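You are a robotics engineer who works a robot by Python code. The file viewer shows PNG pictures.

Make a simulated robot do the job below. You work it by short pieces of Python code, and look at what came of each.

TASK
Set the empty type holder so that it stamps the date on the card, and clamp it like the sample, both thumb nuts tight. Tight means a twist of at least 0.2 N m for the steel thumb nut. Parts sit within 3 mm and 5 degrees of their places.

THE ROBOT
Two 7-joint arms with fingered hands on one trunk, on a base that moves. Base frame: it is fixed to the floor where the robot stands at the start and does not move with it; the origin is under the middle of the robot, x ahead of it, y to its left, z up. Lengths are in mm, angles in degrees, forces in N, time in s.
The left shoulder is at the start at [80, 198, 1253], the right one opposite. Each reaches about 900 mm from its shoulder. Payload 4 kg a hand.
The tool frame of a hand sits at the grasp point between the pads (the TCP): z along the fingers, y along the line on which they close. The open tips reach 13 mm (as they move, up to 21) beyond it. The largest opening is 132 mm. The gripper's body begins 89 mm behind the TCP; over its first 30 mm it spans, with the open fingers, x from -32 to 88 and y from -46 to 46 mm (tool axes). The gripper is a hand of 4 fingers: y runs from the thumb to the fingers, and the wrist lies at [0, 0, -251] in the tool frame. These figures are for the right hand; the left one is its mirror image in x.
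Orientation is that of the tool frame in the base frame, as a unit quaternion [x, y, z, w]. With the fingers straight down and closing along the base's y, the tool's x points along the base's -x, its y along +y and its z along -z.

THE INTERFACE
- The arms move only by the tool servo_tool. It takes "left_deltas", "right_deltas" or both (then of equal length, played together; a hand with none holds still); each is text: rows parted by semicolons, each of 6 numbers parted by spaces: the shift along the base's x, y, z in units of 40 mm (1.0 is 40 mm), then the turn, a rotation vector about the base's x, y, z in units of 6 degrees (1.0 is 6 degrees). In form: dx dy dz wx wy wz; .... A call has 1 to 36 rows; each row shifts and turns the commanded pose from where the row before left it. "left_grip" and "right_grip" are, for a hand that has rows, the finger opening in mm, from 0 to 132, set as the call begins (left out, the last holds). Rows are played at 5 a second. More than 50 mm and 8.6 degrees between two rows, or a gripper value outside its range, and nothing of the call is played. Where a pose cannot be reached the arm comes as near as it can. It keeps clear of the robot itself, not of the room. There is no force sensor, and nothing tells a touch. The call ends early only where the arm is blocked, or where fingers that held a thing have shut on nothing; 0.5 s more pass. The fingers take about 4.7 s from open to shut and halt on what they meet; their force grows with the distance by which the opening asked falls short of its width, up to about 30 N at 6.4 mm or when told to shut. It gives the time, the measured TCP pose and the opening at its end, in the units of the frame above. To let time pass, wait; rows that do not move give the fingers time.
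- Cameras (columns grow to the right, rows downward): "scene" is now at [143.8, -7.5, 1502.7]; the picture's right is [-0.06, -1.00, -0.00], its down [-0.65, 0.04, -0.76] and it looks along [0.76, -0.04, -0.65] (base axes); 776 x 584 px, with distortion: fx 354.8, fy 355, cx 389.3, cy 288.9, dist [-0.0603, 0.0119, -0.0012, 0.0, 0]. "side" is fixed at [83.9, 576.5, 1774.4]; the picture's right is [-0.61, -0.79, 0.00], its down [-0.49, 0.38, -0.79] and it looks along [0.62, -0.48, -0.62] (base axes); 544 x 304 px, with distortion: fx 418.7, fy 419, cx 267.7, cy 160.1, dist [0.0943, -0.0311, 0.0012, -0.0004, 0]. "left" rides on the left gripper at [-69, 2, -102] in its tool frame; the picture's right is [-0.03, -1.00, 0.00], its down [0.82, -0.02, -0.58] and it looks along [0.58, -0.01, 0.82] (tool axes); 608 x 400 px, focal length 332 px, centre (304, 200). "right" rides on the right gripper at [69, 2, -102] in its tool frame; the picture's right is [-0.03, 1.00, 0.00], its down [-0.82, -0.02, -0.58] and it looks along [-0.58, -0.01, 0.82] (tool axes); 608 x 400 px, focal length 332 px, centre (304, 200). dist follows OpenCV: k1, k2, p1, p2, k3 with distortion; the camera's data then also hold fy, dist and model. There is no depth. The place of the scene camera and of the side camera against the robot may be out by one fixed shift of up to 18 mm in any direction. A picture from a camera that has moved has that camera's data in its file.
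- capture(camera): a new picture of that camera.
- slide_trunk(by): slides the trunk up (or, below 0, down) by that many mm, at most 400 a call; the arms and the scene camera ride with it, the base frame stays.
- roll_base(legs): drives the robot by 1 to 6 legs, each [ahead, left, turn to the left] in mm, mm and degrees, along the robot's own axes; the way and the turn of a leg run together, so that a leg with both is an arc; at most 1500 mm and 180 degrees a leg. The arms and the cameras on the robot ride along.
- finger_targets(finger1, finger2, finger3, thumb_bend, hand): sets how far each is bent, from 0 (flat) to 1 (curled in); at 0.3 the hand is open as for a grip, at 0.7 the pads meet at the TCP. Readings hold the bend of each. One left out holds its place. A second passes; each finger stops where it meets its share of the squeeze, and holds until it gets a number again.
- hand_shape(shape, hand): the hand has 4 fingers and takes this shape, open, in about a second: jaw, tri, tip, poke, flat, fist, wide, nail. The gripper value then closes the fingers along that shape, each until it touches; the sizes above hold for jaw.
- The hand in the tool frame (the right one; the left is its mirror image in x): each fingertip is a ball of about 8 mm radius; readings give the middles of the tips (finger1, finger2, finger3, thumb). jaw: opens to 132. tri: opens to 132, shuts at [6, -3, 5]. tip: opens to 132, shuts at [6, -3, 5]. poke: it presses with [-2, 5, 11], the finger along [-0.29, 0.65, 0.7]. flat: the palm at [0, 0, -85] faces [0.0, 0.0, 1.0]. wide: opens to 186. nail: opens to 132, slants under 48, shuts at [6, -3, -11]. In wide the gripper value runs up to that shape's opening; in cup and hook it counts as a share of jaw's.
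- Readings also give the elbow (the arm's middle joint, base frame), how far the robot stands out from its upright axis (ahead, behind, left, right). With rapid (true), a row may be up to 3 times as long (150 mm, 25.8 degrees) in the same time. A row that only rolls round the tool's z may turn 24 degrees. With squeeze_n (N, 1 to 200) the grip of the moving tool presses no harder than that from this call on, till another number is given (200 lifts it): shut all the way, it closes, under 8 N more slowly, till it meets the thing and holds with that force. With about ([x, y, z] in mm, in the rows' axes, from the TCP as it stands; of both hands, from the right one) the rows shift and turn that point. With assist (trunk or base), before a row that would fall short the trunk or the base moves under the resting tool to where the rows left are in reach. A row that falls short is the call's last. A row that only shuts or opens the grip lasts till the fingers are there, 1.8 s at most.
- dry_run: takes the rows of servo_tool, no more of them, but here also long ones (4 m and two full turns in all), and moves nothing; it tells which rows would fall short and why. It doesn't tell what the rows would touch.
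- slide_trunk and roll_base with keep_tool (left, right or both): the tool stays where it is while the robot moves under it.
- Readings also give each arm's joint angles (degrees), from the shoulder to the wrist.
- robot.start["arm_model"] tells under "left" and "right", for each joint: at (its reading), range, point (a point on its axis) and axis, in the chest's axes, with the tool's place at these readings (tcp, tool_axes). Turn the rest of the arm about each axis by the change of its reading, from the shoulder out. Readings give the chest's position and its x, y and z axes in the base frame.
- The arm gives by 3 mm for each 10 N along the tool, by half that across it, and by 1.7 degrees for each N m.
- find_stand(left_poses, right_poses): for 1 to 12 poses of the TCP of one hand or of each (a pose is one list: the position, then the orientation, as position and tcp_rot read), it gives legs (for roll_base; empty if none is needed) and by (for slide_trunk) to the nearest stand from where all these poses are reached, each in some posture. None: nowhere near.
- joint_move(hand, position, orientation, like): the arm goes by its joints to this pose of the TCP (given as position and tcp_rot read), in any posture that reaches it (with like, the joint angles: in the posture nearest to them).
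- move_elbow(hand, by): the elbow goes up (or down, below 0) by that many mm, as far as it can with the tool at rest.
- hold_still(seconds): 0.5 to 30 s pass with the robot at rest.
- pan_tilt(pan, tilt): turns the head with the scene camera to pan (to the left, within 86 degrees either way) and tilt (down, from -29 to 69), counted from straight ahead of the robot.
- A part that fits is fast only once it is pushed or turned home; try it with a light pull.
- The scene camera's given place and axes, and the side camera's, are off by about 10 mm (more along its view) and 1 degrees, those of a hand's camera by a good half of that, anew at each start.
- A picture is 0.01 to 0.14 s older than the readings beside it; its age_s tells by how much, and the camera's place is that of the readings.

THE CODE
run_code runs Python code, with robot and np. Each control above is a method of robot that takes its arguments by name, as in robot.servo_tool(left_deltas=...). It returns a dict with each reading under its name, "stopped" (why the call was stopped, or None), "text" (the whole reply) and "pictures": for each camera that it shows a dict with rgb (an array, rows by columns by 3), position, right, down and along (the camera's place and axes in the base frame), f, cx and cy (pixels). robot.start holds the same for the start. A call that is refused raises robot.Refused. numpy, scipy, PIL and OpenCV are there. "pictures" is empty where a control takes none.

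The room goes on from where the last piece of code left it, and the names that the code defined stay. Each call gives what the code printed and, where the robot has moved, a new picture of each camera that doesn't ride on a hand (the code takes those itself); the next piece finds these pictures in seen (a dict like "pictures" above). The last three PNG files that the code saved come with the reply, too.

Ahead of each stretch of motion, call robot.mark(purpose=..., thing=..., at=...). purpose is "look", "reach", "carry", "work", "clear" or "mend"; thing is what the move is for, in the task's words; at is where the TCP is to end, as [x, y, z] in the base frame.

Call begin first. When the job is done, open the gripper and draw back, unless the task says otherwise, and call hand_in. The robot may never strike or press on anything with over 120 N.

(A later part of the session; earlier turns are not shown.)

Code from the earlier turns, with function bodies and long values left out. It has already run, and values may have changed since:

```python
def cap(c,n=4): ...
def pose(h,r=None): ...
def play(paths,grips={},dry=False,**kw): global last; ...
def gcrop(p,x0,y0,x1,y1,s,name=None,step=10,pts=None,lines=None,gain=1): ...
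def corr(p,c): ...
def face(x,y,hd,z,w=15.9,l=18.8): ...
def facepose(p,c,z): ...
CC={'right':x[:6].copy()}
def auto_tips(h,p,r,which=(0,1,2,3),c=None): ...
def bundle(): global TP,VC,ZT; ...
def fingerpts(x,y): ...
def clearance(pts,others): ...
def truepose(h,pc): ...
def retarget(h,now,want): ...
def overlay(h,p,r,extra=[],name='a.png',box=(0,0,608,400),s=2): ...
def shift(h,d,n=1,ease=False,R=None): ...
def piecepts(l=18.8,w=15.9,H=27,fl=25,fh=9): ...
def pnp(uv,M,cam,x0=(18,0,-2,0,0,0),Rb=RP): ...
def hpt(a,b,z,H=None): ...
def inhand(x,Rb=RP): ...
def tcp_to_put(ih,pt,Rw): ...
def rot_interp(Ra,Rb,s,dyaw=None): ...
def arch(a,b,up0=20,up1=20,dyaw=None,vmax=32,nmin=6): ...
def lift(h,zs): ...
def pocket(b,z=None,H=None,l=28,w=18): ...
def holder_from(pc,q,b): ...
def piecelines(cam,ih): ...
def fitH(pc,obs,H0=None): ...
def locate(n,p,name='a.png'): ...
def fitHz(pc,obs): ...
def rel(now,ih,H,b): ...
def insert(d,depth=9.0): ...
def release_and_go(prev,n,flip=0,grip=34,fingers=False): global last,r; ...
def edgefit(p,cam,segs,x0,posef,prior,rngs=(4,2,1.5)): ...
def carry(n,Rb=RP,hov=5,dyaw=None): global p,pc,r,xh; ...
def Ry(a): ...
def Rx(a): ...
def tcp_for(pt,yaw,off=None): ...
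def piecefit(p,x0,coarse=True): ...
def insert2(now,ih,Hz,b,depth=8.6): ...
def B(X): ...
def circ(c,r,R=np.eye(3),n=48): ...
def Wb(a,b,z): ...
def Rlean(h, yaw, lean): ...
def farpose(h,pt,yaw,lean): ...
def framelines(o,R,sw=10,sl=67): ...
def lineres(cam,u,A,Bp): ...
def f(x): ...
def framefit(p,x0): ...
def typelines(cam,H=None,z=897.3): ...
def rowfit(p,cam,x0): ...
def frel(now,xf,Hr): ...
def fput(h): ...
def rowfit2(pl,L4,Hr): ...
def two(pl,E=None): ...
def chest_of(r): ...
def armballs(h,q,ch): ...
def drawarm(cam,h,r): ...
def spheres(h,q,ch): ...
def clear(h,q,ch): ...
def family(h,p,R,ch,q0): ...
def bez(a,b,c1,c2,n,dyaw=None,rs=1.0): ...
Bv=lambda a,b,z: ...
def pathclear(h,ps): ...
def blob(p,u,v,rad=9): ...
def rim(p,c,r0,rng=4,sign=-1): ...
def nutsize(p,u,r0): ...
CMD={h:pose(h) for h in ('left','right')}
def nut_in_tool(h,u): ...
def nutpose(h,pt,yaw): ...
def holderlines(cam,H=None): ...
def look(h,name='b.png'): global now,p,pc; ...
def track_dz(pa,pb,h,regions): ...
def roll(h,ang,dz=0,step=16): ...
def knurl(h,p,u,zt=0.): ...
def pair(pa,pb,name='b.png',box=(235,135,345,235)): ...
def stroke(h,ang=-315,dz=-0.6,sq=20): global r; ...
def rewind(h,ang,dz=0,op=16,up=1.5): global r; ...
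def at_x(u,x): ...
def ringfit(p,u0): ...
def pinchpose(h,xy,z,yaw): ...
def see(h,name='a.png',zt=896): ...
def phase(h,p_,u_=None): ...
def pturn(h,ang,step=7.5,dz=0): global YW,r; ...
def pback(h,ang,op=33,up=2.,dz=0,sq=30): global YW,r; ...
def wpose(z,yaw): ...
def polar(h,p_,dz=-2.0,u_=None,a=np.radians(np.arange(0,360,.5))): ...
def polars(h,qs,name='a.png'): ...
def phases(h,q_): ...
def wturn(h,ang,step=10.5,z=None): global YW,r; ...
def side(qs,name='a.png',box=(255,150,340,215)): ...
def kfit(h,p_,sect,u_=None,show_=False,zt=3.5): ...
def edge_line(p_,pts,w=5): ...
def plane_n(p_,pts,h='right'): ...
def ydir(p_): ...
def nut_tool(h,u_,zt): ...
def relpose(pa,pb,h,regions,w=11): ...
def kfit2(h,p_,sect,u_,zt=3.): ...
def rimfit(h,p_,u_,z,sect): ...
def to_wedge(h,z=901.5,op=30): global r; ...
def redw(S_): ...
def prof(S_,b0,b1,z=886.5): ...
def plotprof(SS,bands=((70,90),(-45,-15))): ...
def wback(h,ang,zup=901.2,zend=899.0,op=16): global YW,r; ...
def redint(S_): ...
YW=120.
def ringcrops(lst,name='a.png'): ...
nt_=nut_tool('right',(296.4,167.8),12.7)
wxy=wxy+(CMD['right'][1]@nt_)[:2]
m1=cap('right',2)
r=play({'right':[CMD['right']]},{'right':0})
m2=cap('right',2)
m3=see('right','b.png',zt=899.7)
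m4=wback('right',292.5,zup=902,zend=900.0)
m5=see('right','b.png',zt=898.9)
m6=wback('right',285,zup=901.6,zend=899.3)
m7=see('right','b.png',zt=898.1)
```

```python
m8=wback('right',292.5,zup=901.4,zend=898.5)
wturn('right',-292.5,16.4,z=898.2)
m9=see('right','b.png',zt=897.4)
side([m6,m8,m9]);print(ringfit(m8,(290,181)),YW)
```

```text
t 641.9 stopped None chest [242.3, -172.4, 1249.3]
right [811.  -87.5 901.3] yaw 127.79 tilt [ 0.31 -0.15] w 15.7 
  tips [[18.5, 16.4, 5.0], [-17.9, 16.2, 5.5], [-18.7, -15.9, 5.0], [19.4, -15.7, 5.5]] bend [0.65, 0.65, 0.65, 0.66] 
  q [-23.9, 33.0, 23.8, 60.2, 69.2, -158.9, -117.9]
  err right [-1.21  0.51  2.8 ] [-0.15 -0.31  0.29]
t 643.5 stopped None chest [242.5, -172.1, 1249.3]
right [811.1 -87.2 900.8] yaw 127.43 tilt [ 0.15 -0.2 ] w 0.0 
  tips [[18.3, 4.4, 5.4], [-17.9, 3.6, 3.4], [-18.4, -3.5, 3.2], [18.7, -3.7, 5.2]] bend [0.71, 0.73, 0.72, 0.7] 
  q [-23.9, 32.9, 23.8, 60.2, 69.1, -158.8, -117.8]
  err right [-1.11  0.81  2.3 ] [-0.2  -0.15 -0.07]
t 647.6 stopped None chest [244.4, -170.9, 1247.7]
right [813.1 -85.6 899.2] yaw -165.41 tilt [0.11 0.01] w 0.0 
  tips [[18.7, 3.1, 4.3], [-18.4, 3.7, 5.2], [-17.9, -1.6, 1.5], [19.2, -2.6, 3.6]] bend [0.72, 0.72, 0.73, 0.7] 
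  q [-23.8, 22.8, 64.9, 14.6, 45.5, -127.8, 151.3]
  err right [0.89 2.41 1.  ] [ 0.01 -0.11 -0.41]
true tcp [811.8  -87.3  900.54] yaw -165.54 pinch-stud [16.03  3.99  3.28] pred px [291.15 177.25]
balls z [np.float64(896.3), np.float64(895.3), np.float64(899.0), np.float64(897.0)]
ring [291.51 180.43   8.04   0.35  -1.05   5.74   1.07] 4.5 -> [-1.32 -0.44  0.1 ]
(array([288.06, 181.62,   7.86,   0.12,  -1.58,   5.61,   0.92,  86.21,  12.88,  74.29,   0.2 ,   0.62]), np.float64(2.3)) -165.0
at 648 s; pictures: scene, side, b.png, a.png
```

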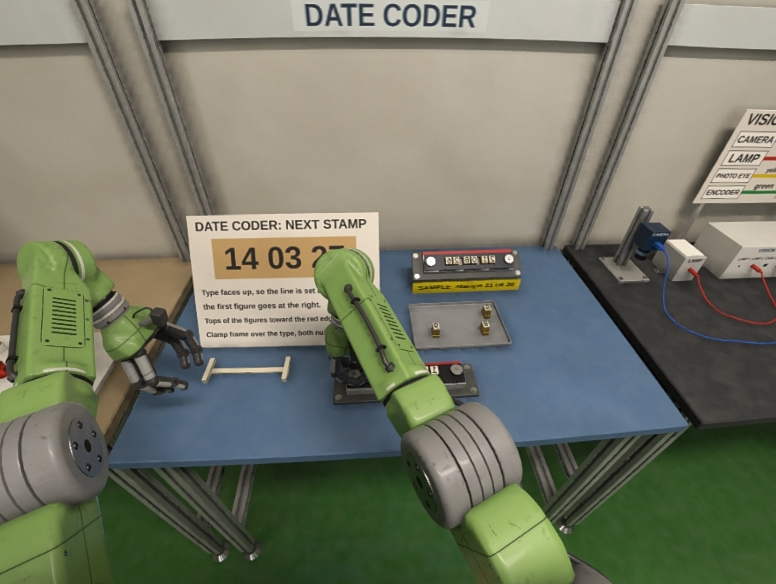

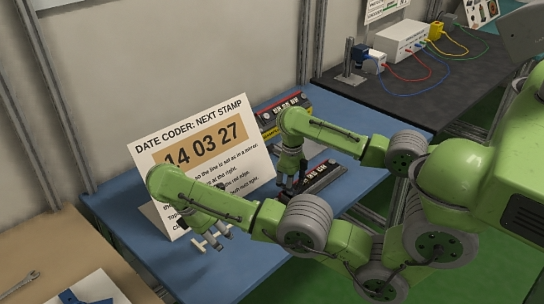

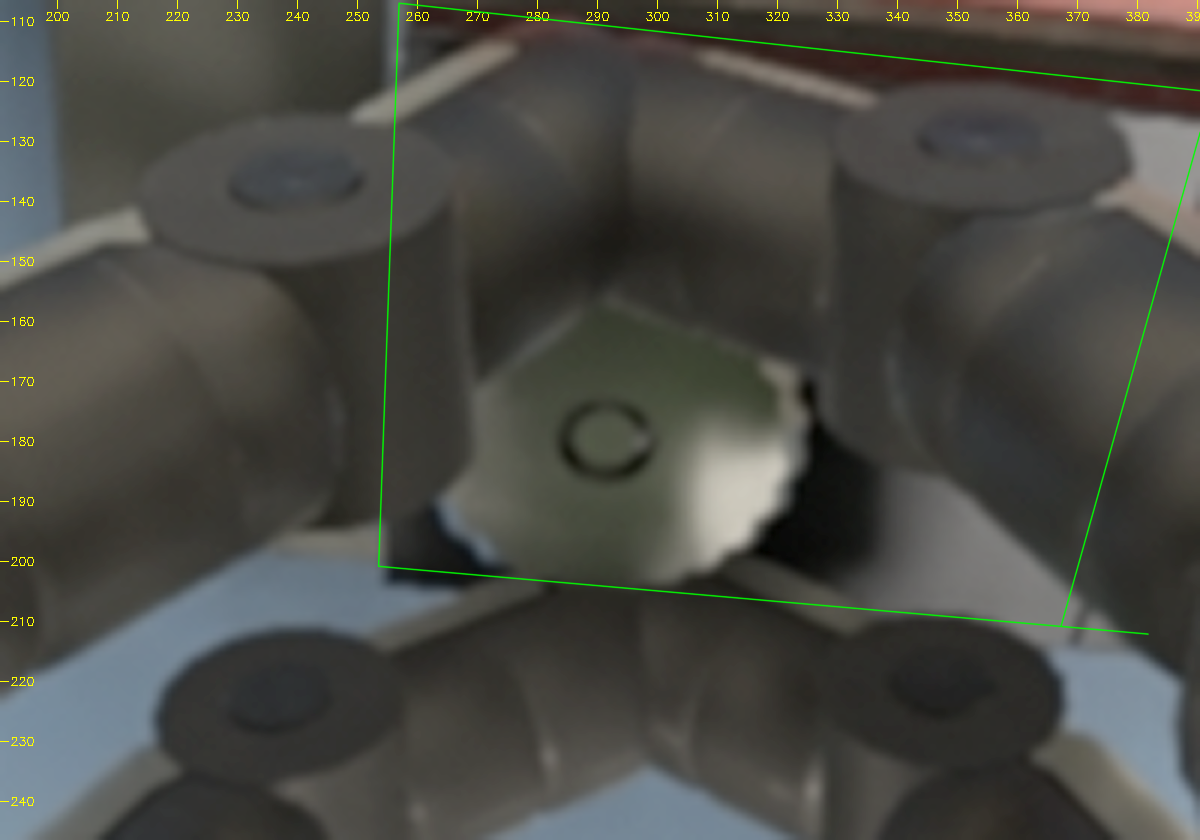

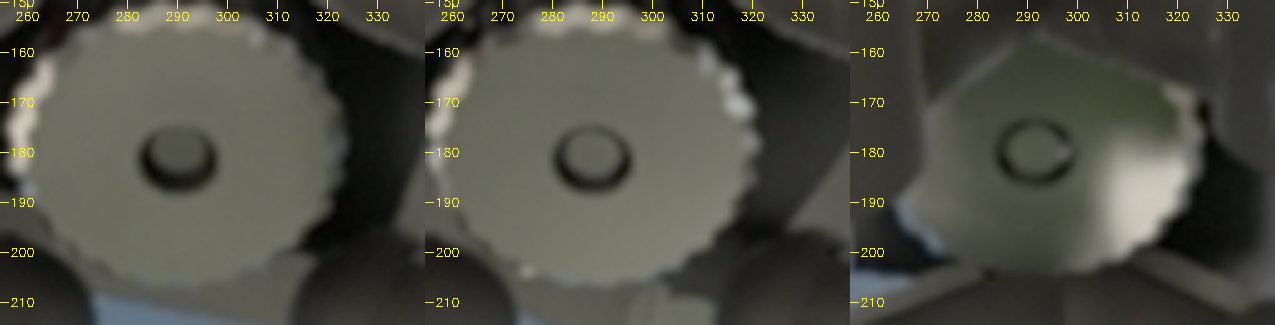

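```python
m10=wback('right',292.5,zup=901.4,zend=898.1)
wturn('right',-292.5,16.4,z=898.1)
m11=see('right','b.png',zt=897.0)
side([m8,m10,m11]);print(ringfit(m10,(290,181)),YW)
```

```text
t 652.3 stopped None chest [243.3, -170.9, 1250.2]
right [812.8 -86.1 899.7] yaw 127.79 tilt [-0.15 -0.31] w 16.6 
  tips [[17.7, 15.9, 5.3], [-17.7, 15.9, 5.5], [-18.0, -15.8, 4.6], [17.7, -15.5, 5.2]] bend [0.65, 0.65, 0.65, 0.65] 
  q [-23.8, 34.8, 20.2, 62.4, 71.7, -161.4, -115.8]
  err right [0.59 1.91 1.6 ] [-0.31  0.15  0.29]
t 653.9 stopped None chest [243.4, -170.9, 1250.1]
right [812.8 -86.1 899.3] yaw 127.64 tilt [-0.15 -0.31] w 0.0 
  tips [[18.4, 4.3, 5.1], [-18.5, 4.9, 5.5], [-18.1, -4.9, 5.2], [18.6, -4.3, 3.0]] bend [0.71, 0.72, 0.71, 0.7] 
  q [-23.8, 34.8, 20.2, 62.3, 71.6, -161.2, -115.7]
  err right [0.59 1.91 1.2 ] [-0.31  0.15  0.14]
t 657.9 stopped None chest [244.2, -171.5, 1251.7]
right [813.9 -86.6 901.6] yaw -165.18 tilt [0. 0.] w 0.0 
  tips [[18.4, 4.3, 5.1], [-17.9, 7.6, 6.9], [-18.4, -1.0, 2.4], [18.6, -4.3, 3.0]] bend [0.71, 0.7, 0.74, 0.7] 
  q [-23.7, 23.3, 63.2, 16.2, 46.2, -128.7, 151.6]
  err right [1.69 1.41 3.5 ] [ 0.    0.   -0.18]
true tcp [812.79 -86.   901.28] yaw -165.32 pinch-stud [17.    5.36  3.93] pred px [293.92 179.  ]
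balls z [np.float64(896.1), np.float64(894.4), np.float64(898.9), np.float64(898.2)]
ring [290.94 182.48  11.49  -0.21  -3.98   4.37   1.54] 6.6 -> [-2.04  0.75 -0.3 ]
(array([288.68, 180.67,   7.79,  -0.01,  -0.58,   5.59,   0.91,  84.91,  16.98,  85.54,   0.23,   0.6 ]), np.float64(2.4)) -165.0
at 658 s; pictures: scene, side, b.png, a.png
```

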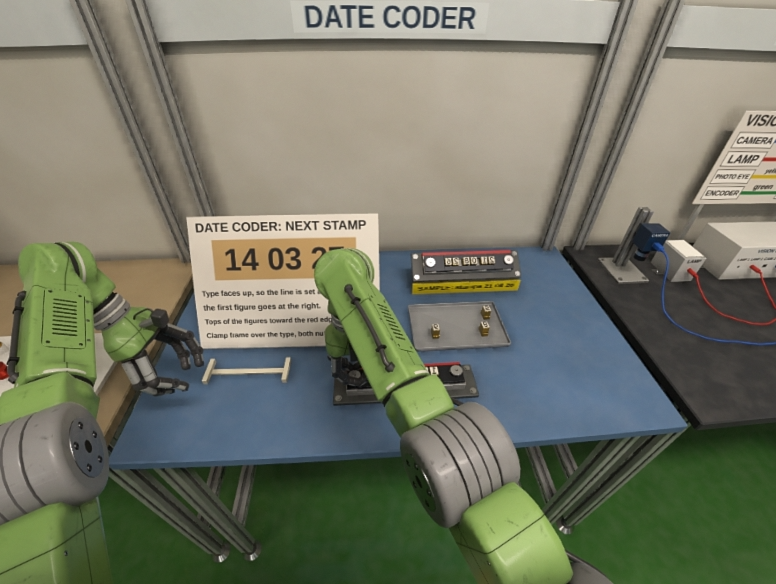

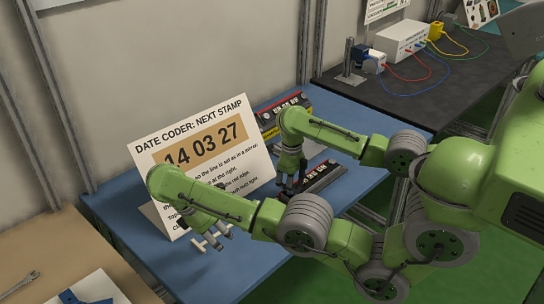

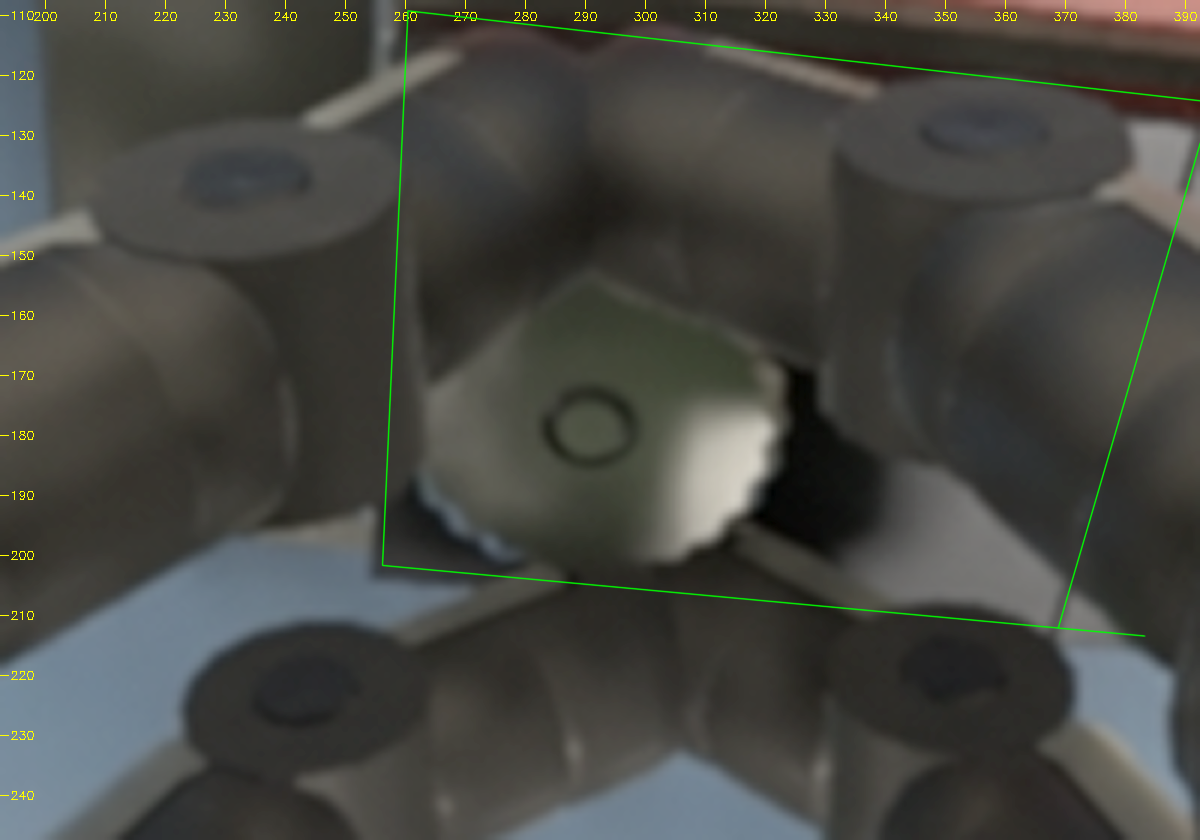

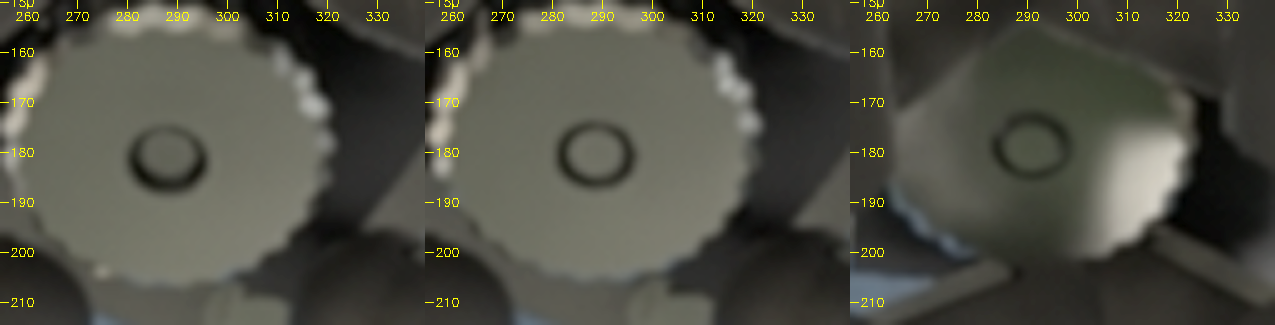

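```python
def wopenback(h,ang,zup=901.4,zend=898.0,op=16):
    global YW,r
    n=int(np.ceil(abs(ang)/22));z0=CMD[h][0][2]
    r=play({h:[wpose(z0,YW)]*2+[wpose((z0+zup)/2,YW),wpose(zup,YW)]+[wpose(zup,YW+ang*i/n) for i in range(1,n+1)]+[wpose(zend,YW+ang)]},{h:op});YW+=ang
    return cap(h,4)
m12=wopenback('right',292.5,zend=897.7)
print(ringfit(m12,(290,181)),YW)
side([m8,m10,m12])
gcrop(m12,190,60,420,230,6,'b.png',10,gain=1.4,lines=holderlines(corr(m12,CC['right'])))
```

```text
t 662.7 stopped None chest [242.8, -171.7, 1253.1]
right [811.5 -87.2 900.6] yaw 127.38 tilt [-0.05 -0.1 ] w 15.7 
  tips [[18.2, 15.9, 4.3], [-18.0, 15.7, 4.6], [-18.5, -15.4, 4.9], [17.7, -15.9, 5.5]] bend [0.66, 0.65, 0.65, 0.66] 
  q [-23.7, 34.7, 20.0, 62.5, 70.9, -160.3, -116.4]
  err right [-0.71  0.81  2.9 ] [-0.1   0.05 -0.12]
(array([289.52, 178.85,   7.97,   0.01,   0.23,   5.38,   0.84,  86.46,  32.01,  86.84,   0.25,   0.57]), np.float64(3.0)) 127.5
at 663 s; pictures: scene, side, a.png, b.png
```

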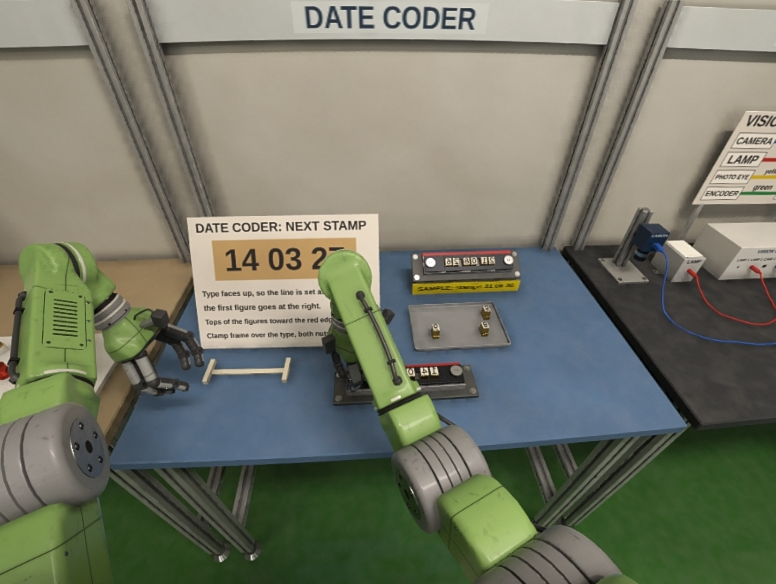

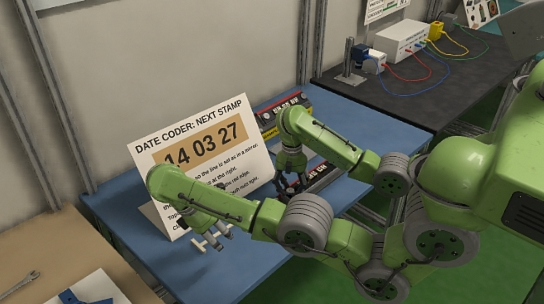

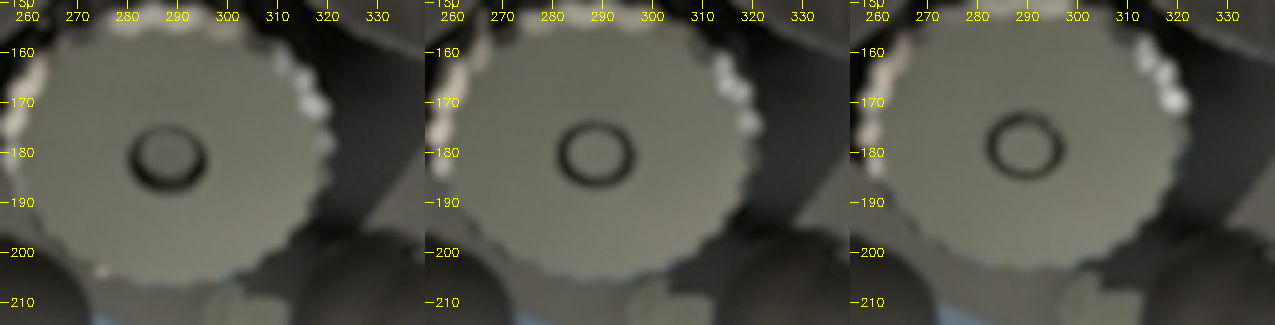

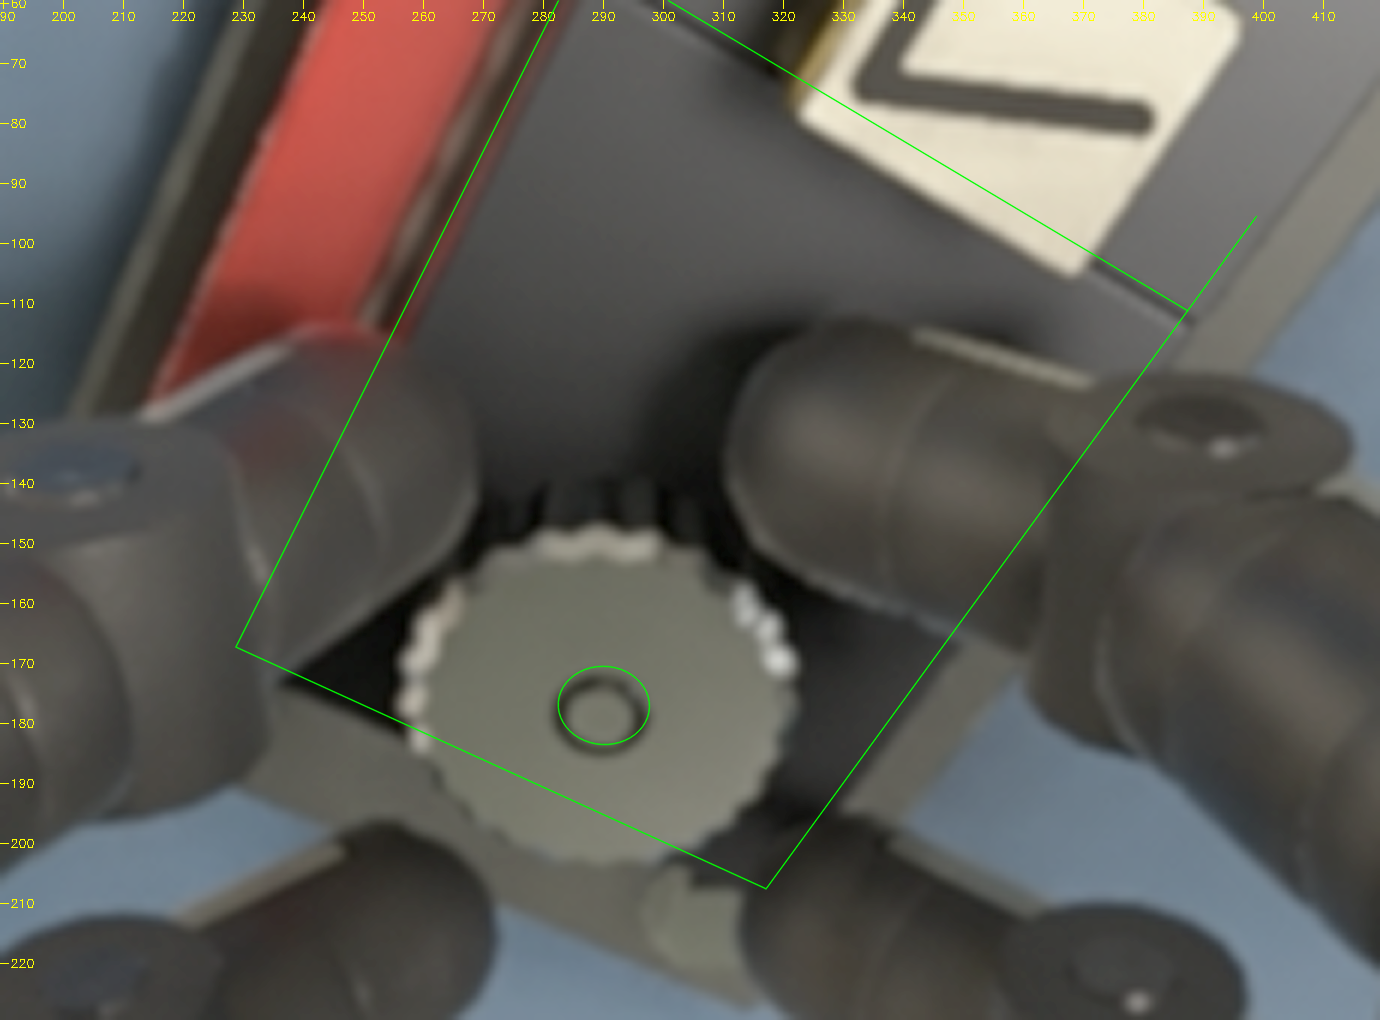

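```python
r=play({'right':[wpose(897.3,YW)]*5},{'right':0})
m13=cap('right',3)
wturn('right',-142.5,14.3,z=897.4)
m14=see('right','b.png',zt=897.0)
side([m13,m14])
SW=[(-20,160)]
for q_ in (m13,m14):
    x_=ringfit(q_,(290.5,180))[0];print(x_[:6]);kfit2('right',q_,SW,x_[:2],3)
```

```text
t 664.3 stopped None chest [242.9, -171.7, 1253.0]
right [811.4 -87.3 900.1] yaw 127.18 tilt [-0.2  -0.15] w 0.0 
  tips [[19.2, 6.4, 4.3], [-18.2, 3.9, 3.4], [-17.8, -5.4, 5.2], [18.7, -2.5, 4.9]] bend [0.71, 0.72, 0.71, 0.7] 
  q [-23.8, 34.6, 20.0, 62.5, 70.7, -160.2, -116.2]
  err right [-0.81  0.71  2.8 ] [-0.15  0.2  -0.32]
t 666.8 stopped None chest [245.0, -171.1, 1253.6]
right [813.  -87.3 900.3] yaw -15.40 tilt [-0.33  0.16] w 0.0 
  tips [[18.4, 4.4, 3.2], [-18.5, 3.2, 3.7], [-18.4, -2.5, 2.7], [18.7, -2.5, 4.9]] bend [0.72, 0.72, 0.73, 0.7] 
  q [-23.6, 24.4, 50.4, 33.9, 53.8, -139.3, 9.0]
  err right [0.79 0.71 2.9 ] [ 0.16  0.33 -0.4 ]
true tcp [813.72 -87.41 900.6 ] yaw -15.40 pinch-stud [-16.83   4.16   3.43] pred px [292.75 178.97]
balls z [np.float64(897.5), np.float64(896.8), np.float64(897.8), np.float64(895.8)]
ring [291.48 180.13   7.79  -0.18   0.8    5.51   0.86] 4.3 -> [ 0.54 -0.69 -0.3 ]
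[288.89 179.88   7.49   0.39  -0.04   5.7 ]
yaw 127.22 hand 13.19 base 9.02 coh 0.97 d 0.60 0.28 [14.7 14.5  0.6  1.   1.1  2.   1.4  3.4 13.6 13.2 14. ]
[291.47 180.03   7.79  -0.17   0.93   5.49]
yaw -15.40 hand 13.83 base 0.77 coh 0.97 d 0.16 0.08 [14.6 14.  14.4 14.7  0.7  3.3 12.2  3.   3.6 14.  13.9]
at 667 s; pictures: scene, side, b.png, a.png
```

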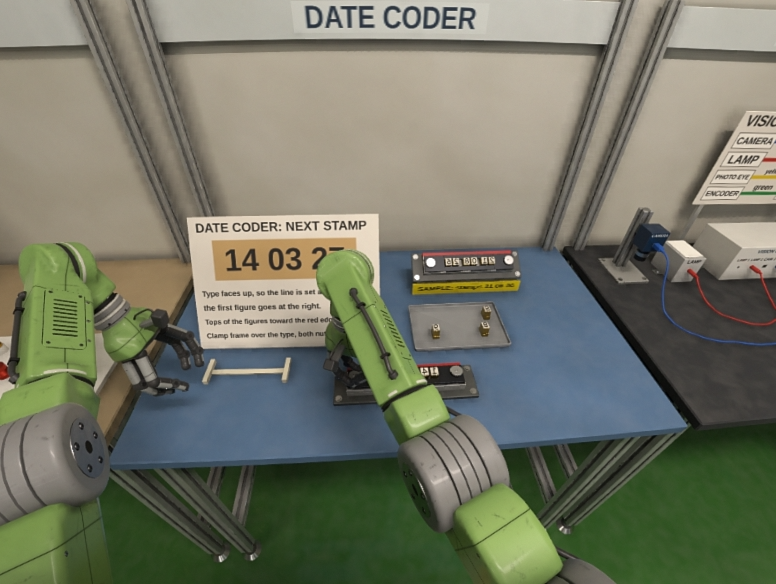

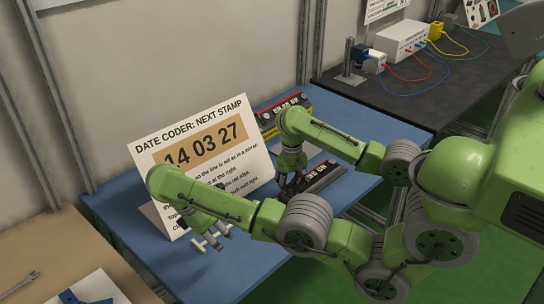

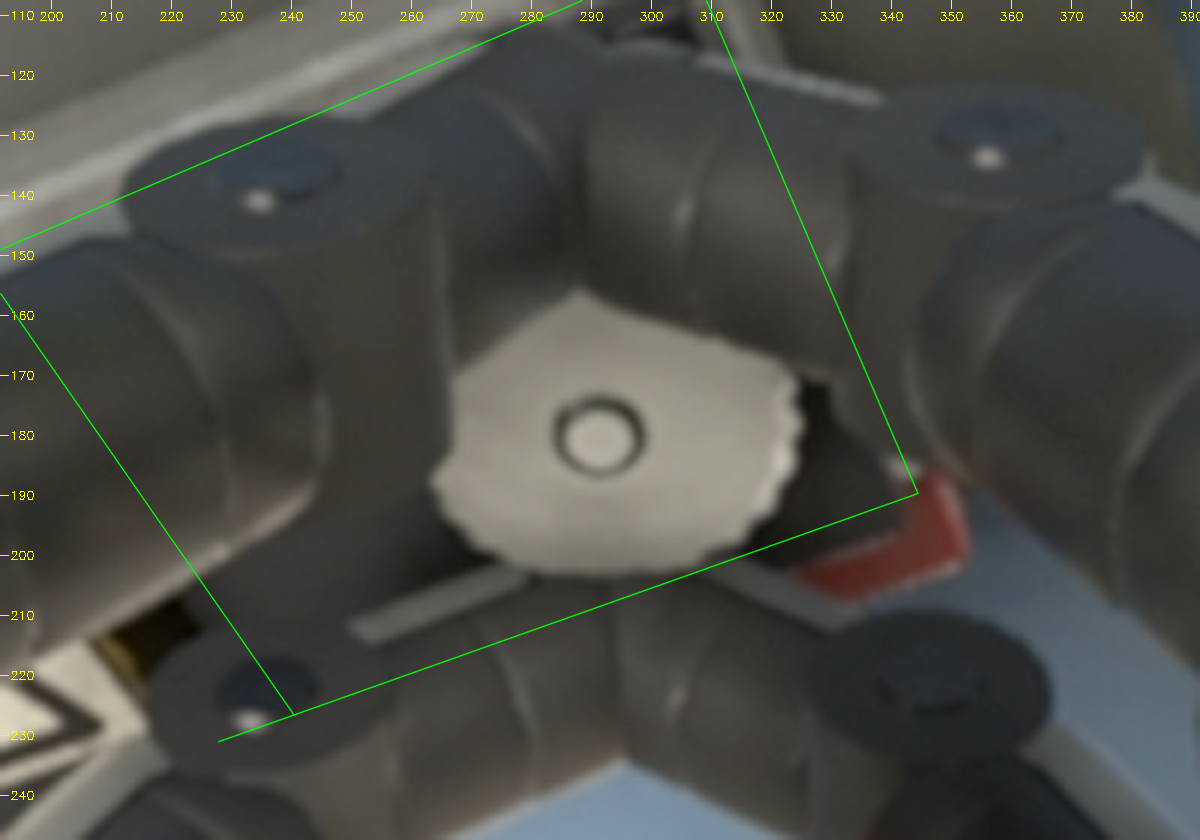

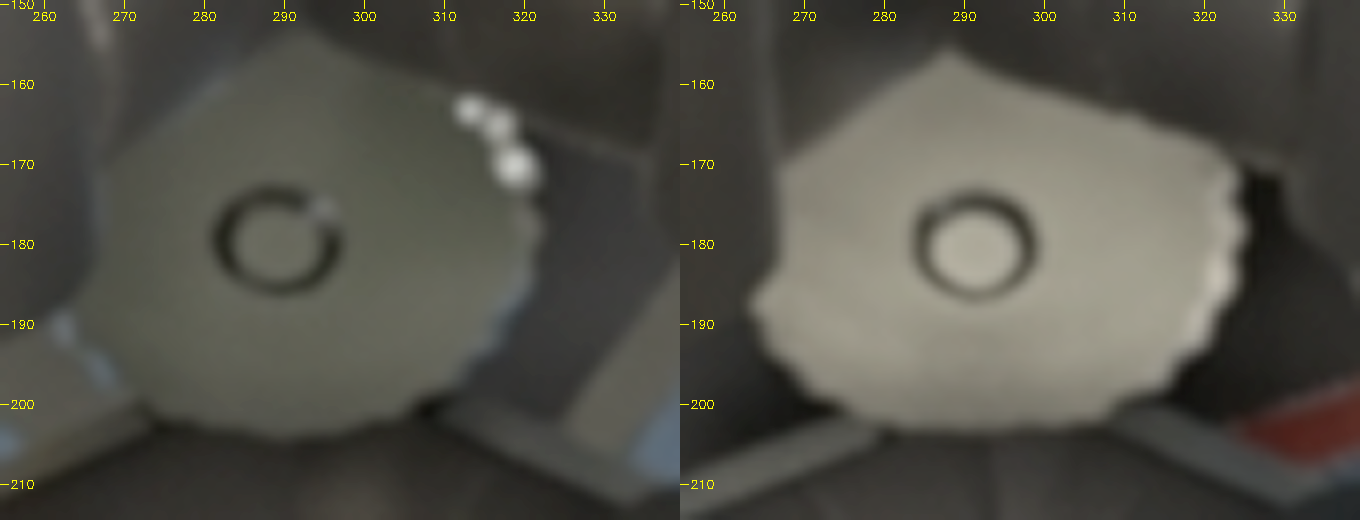

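```python
wturn('right',-142.5,13,z=897.3)
m15=see('right','b.png',zt=897.0)
side([m14,m15])
```

```text
t 669.4 stopped None chest [242.8, -169.9, 1253.3]
right [812.5 -85.9 902.8] yaw -157.51 tilt [0.34 0.07] w 0.0 
  tips [[17.8, 1.0, 0.3], [-18.2, 7.2, 5.7], [-18.3, -1.9, 0.9], [18.8, -6.4, 6.1]] bend [0.74, 0.7, 0.74, 0.7] 
  q [-23.7, 22.7, 64.1, 15.6, 45.6, -127.7, 143.2]
  err right [0.29 2.11 5.5 ] [ 0.07 -0.34 -0.01]
true tcp [812.4  -86.11 902.16] yaw -157.42 pinch-stud [15.82  7.6   4.95] pred px [294.13 177.3 ]
balls z [np.float64(901.9), np.float64(896.4), np.float64(901.2), np.float64(896.2)]
ring [291.62 175.46   8.53  -2.7   -0.     7.48   1.8 ] 15.6 -> [ 0.25  1.16 -0.3 ]
at 669 s; pictures: scene, side, b.png, a.png
```

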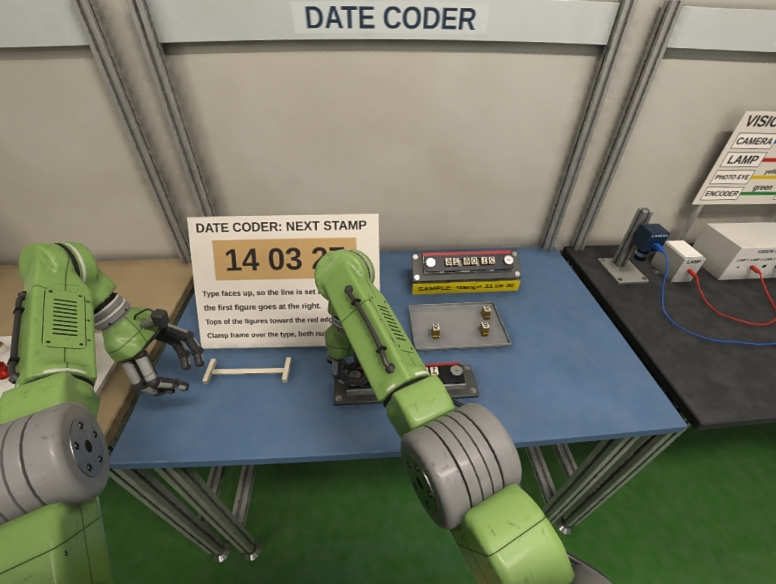

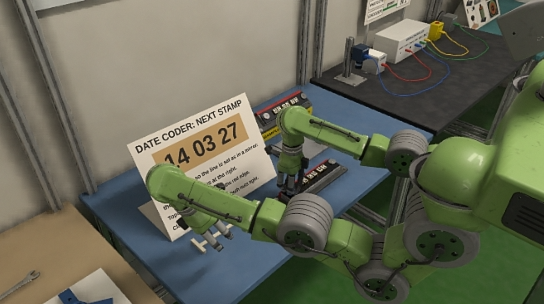

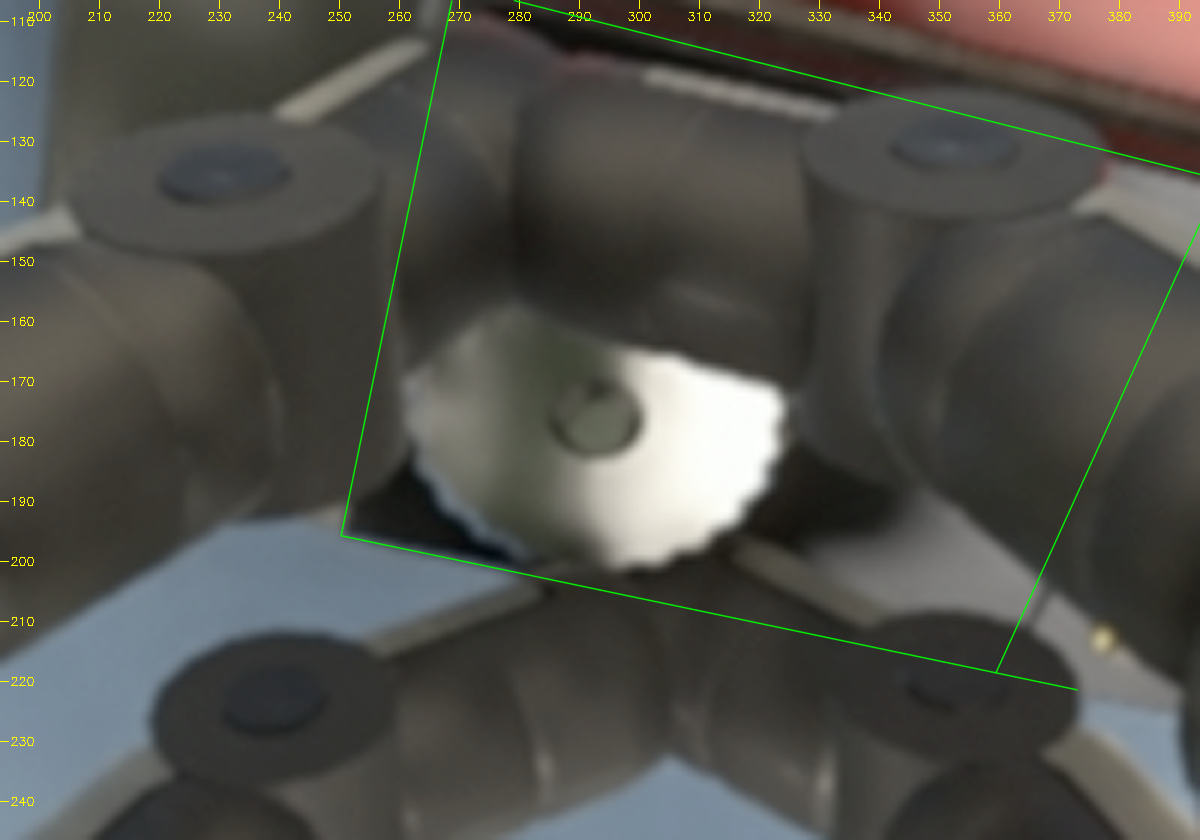

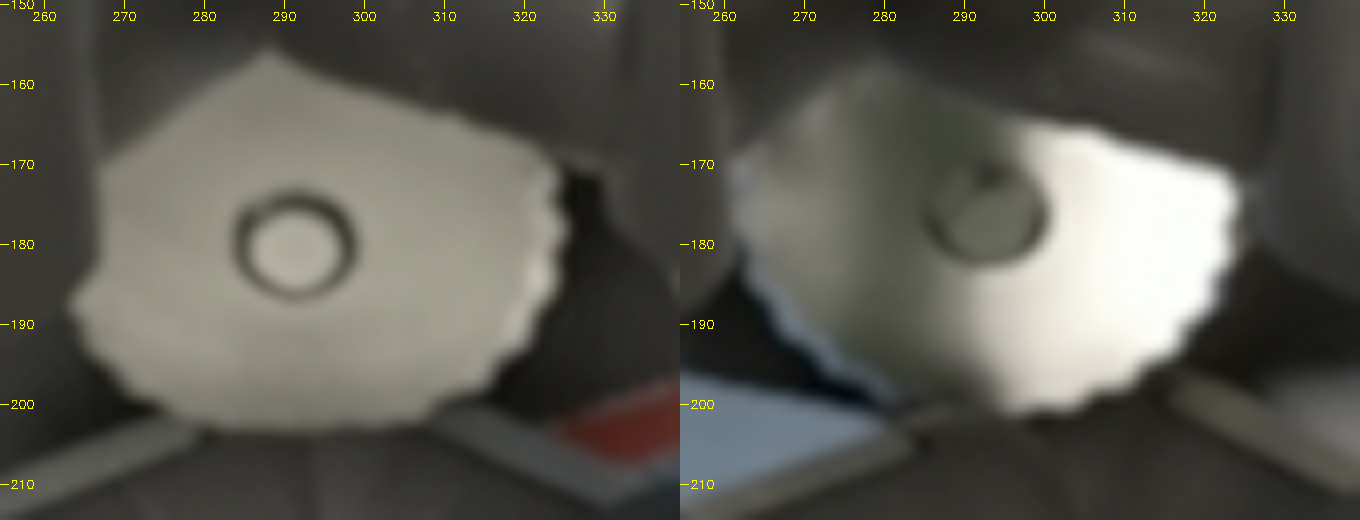

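```python
m16=wopenback('right',131-YW,zup=901.4,zend=901.0)
x_=ringfit(m16,(289.5,176))[0];print(x_[:6],YW);zt_=pose('right')[0][2]-896.5
nt_=nut_tool('right',x_[:2],zt_);print(nt_)
cxy=wxy+np.clip((CMD['right'][1]@nt_)[:2],-1.2,1.2);print(cxy)
pA=CMD['right'][0];pB,RB=pinchpose('right',cxy,897.0,YW)
pp=[(np.r_[pA[:2]*(1-s_)+pB[:2]*s_,z],RB) for s_,z in ((.02,901),(.05,901),(.12,901),(.35,901),(.65,901),(.9,900.5),(1,898.7),(1,897.0))]
d_=play({'right':pp+[pinchpose('right',cxy,897,a_) for a_ in (120,100,80,60,38)]},dry=True)
assert 'fall short' not in d_['text']
r=play({'right':pp},{'right':29})
m17=see('right','b.png',zt=896.5)
side([m12,m16])
```

```text
t 674.1 stopped None chest [243.2, -172.3, 1254.0]
right [813.3 -87.  905.3] yaw 131.23 tilt [ 0.22 -0.35] w 15.4 
  tips [[18.2, 16.2, 5.5], [-18.2, 16.1, 4.2], [-18.0, -15.4, 5.7], [18.8, -16.2, 4.8]] bend [0.65, 0.65, 0.65, 0.66] 
  q [-23.9, 34.0, 21.6, 61.5, 69.3, -159.0, -121.3]
  err right [1.09 1.01 4.3 ] [-0.35 -0.22  0.23]
[291.01 175.08   6.57   0.02  -0.42   5.8 ] 131.0
[-0.86 -0.42  8.8 ]
[811.95 -87.08]
every row is in reach
right fingertips at the last pose, as now bent (base frame): [[802.0, -73.0, 895.0], [831.0, -51.0, 895.0], [850.0, -76.0, 895.0], [821.0, -99.0, 895.0]]
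t 676.5 stopped None chest [243.2, -172.3, 1254.1]
right [799.8 -71.5 899.9] yaw 130.97 tilt [ 0.22 -0.35] w 28.5 
  tips [[18.3, 21.5, 4.5], [-18.0, 21.9, 4.6], [-18.3, -22.2, 4.9], [18.1, -23.3, 4.9]] bend [0.61, 0.61, 0.61, 0.61] 
  q [-25.9, 32.8, 22.4, 61.7, 68.9, -158.6, -119.5]
  err right [-0.34  2.    2.9 ] [-0.35 -0.22 -0.03]
true tcp [800.15 -72.63 900.82] yaw 130.93 pinch-stud [-1.26  0.57  3.64] pred px [288.2  134.27]
balls z [np.float64(896.4), np.float64(896.1), np.float64(895.8), np.float64(896.1)]
ring [289.03 135.32   8.77   0.24  -3.07   6.73   0.98] 6.6 -> [-0.68  0.42 -0.8 ]
at 677 s; pictures: scene, side, b.png, a.png
```

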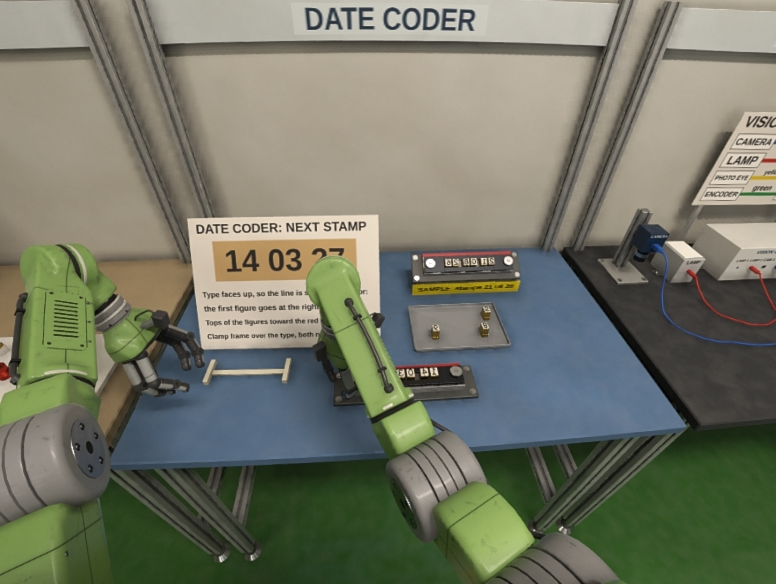

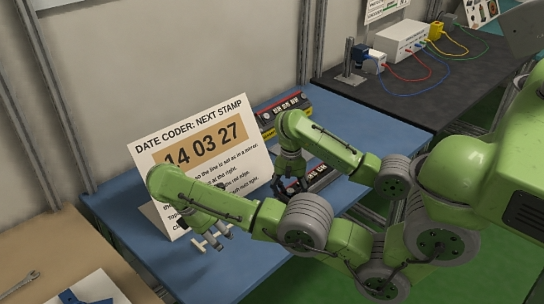

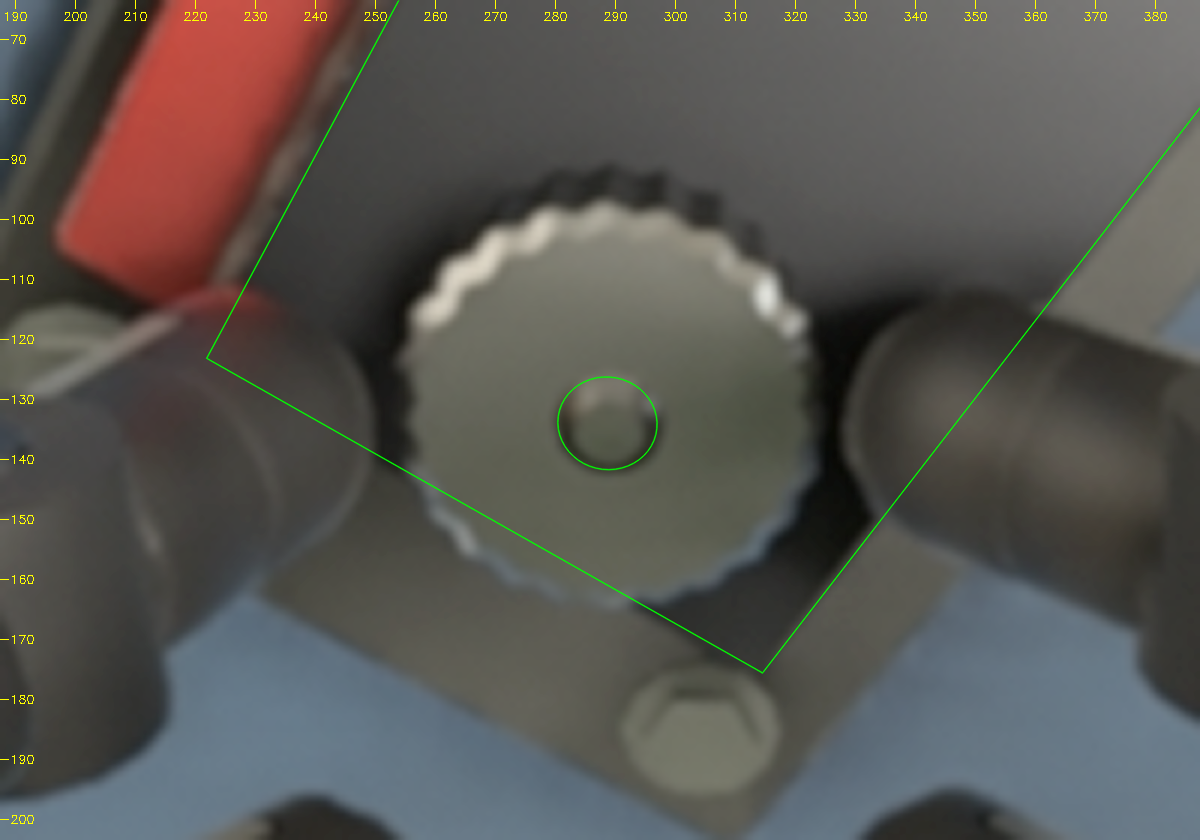

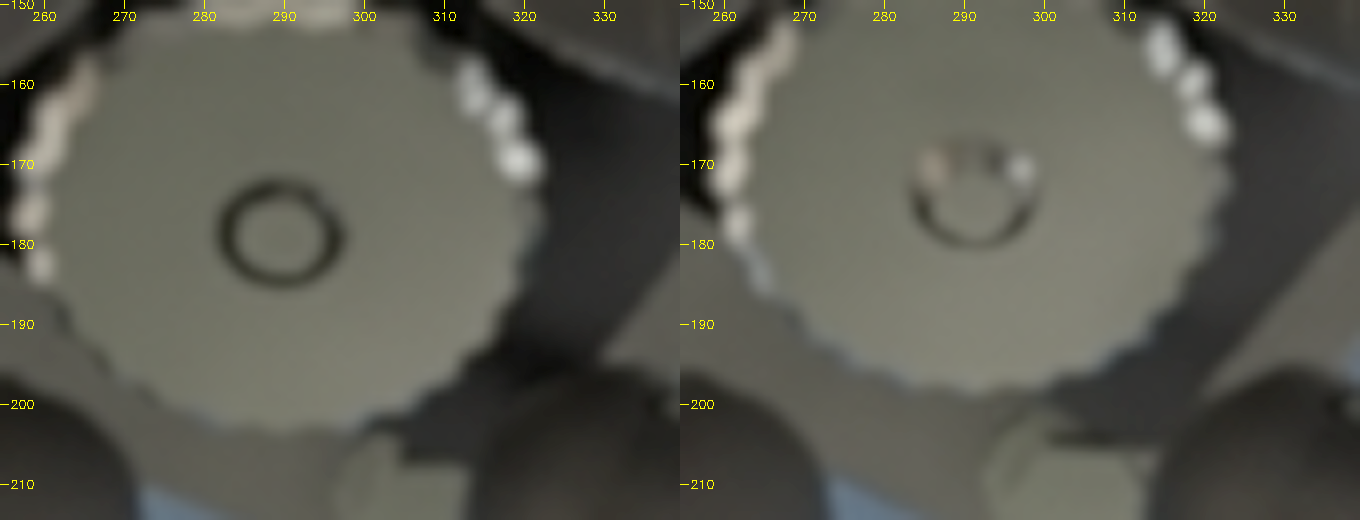

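```python
print(nut_tool('right',(289,133.7),3.5))
cxy=cxy+(CMD['right'][1]@np.array([1.2,-0.3,0]))[:2]
r=play({'right':[pinchpose('right',cxy,895.2,YW)]})
m18=cap('right',3)
r=play({'right':[pinchpose('right',cxy,894.8,YW)]*8},{'right':0})
m19=see('right','b.png',zt=896.5)
side([m17,m18,m19],box=(235,85,350,190))
```

```text
[19.52 -0.27  3.5 ]
t 677.0 stopped None chest [241.5, -171.5, 1256.7]
right [800.7 -72.8 899.9] yaw 130.82 tilt [ 0.42 -0.19] w 28.6 
  tips [[18.3, 21.5, 4.5], [-18.0, 21.9, 4.6], [-18.3, -22.2, 4.9], [19.3, -22.8, 5.2]] bend [0.61, 0.61, 0.61, 0.61] 
  q [-25.8, 33.2, 21.8, 61.7, 68.3, -158.0, -120.0]
  err right [-0.46  1.41  4.7 ] [-0.19 -0.42 -0.18]
t 680.0 stopped None chest [243.7, -172.1, 1255.4]
right [802.3 -74.6 899.5] yaw 130.97 tilt [ 0.27 -0.25] w 14.4 
  tips [[18.1, 18.3, 4.1], [-18.1, 3.7, 3.7], [-17.9, -4.5, 3.8], [20.0, -16.0, 3.7]] bend [0.65, 0.72, 0.72, 0.64] 
  q [-25.6, 33.1, 21.7, 62.0, 68.3, -157.9, -120.4]
  err right [ 1.14 -0.39  4.7 ] [-0.25 -0.27 -0.03]
true tcp [802.29 -73.87 897.92] yaw 131.00 pinch-stud [ 0.9  -0.65  0.72] pred px [290.55 143.73]
balls z [np.float64(893.9), np.float64(894.1), np.float64(894.0), np.float64(894.4)]
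ring [292.47 144.17   8.55  -0.32  -2.17   7.22   1.04] 8.5 -> [-0.86 -0.   -0.8 ]
at 680 s; pictures: scene, side, b.png, a.png
```

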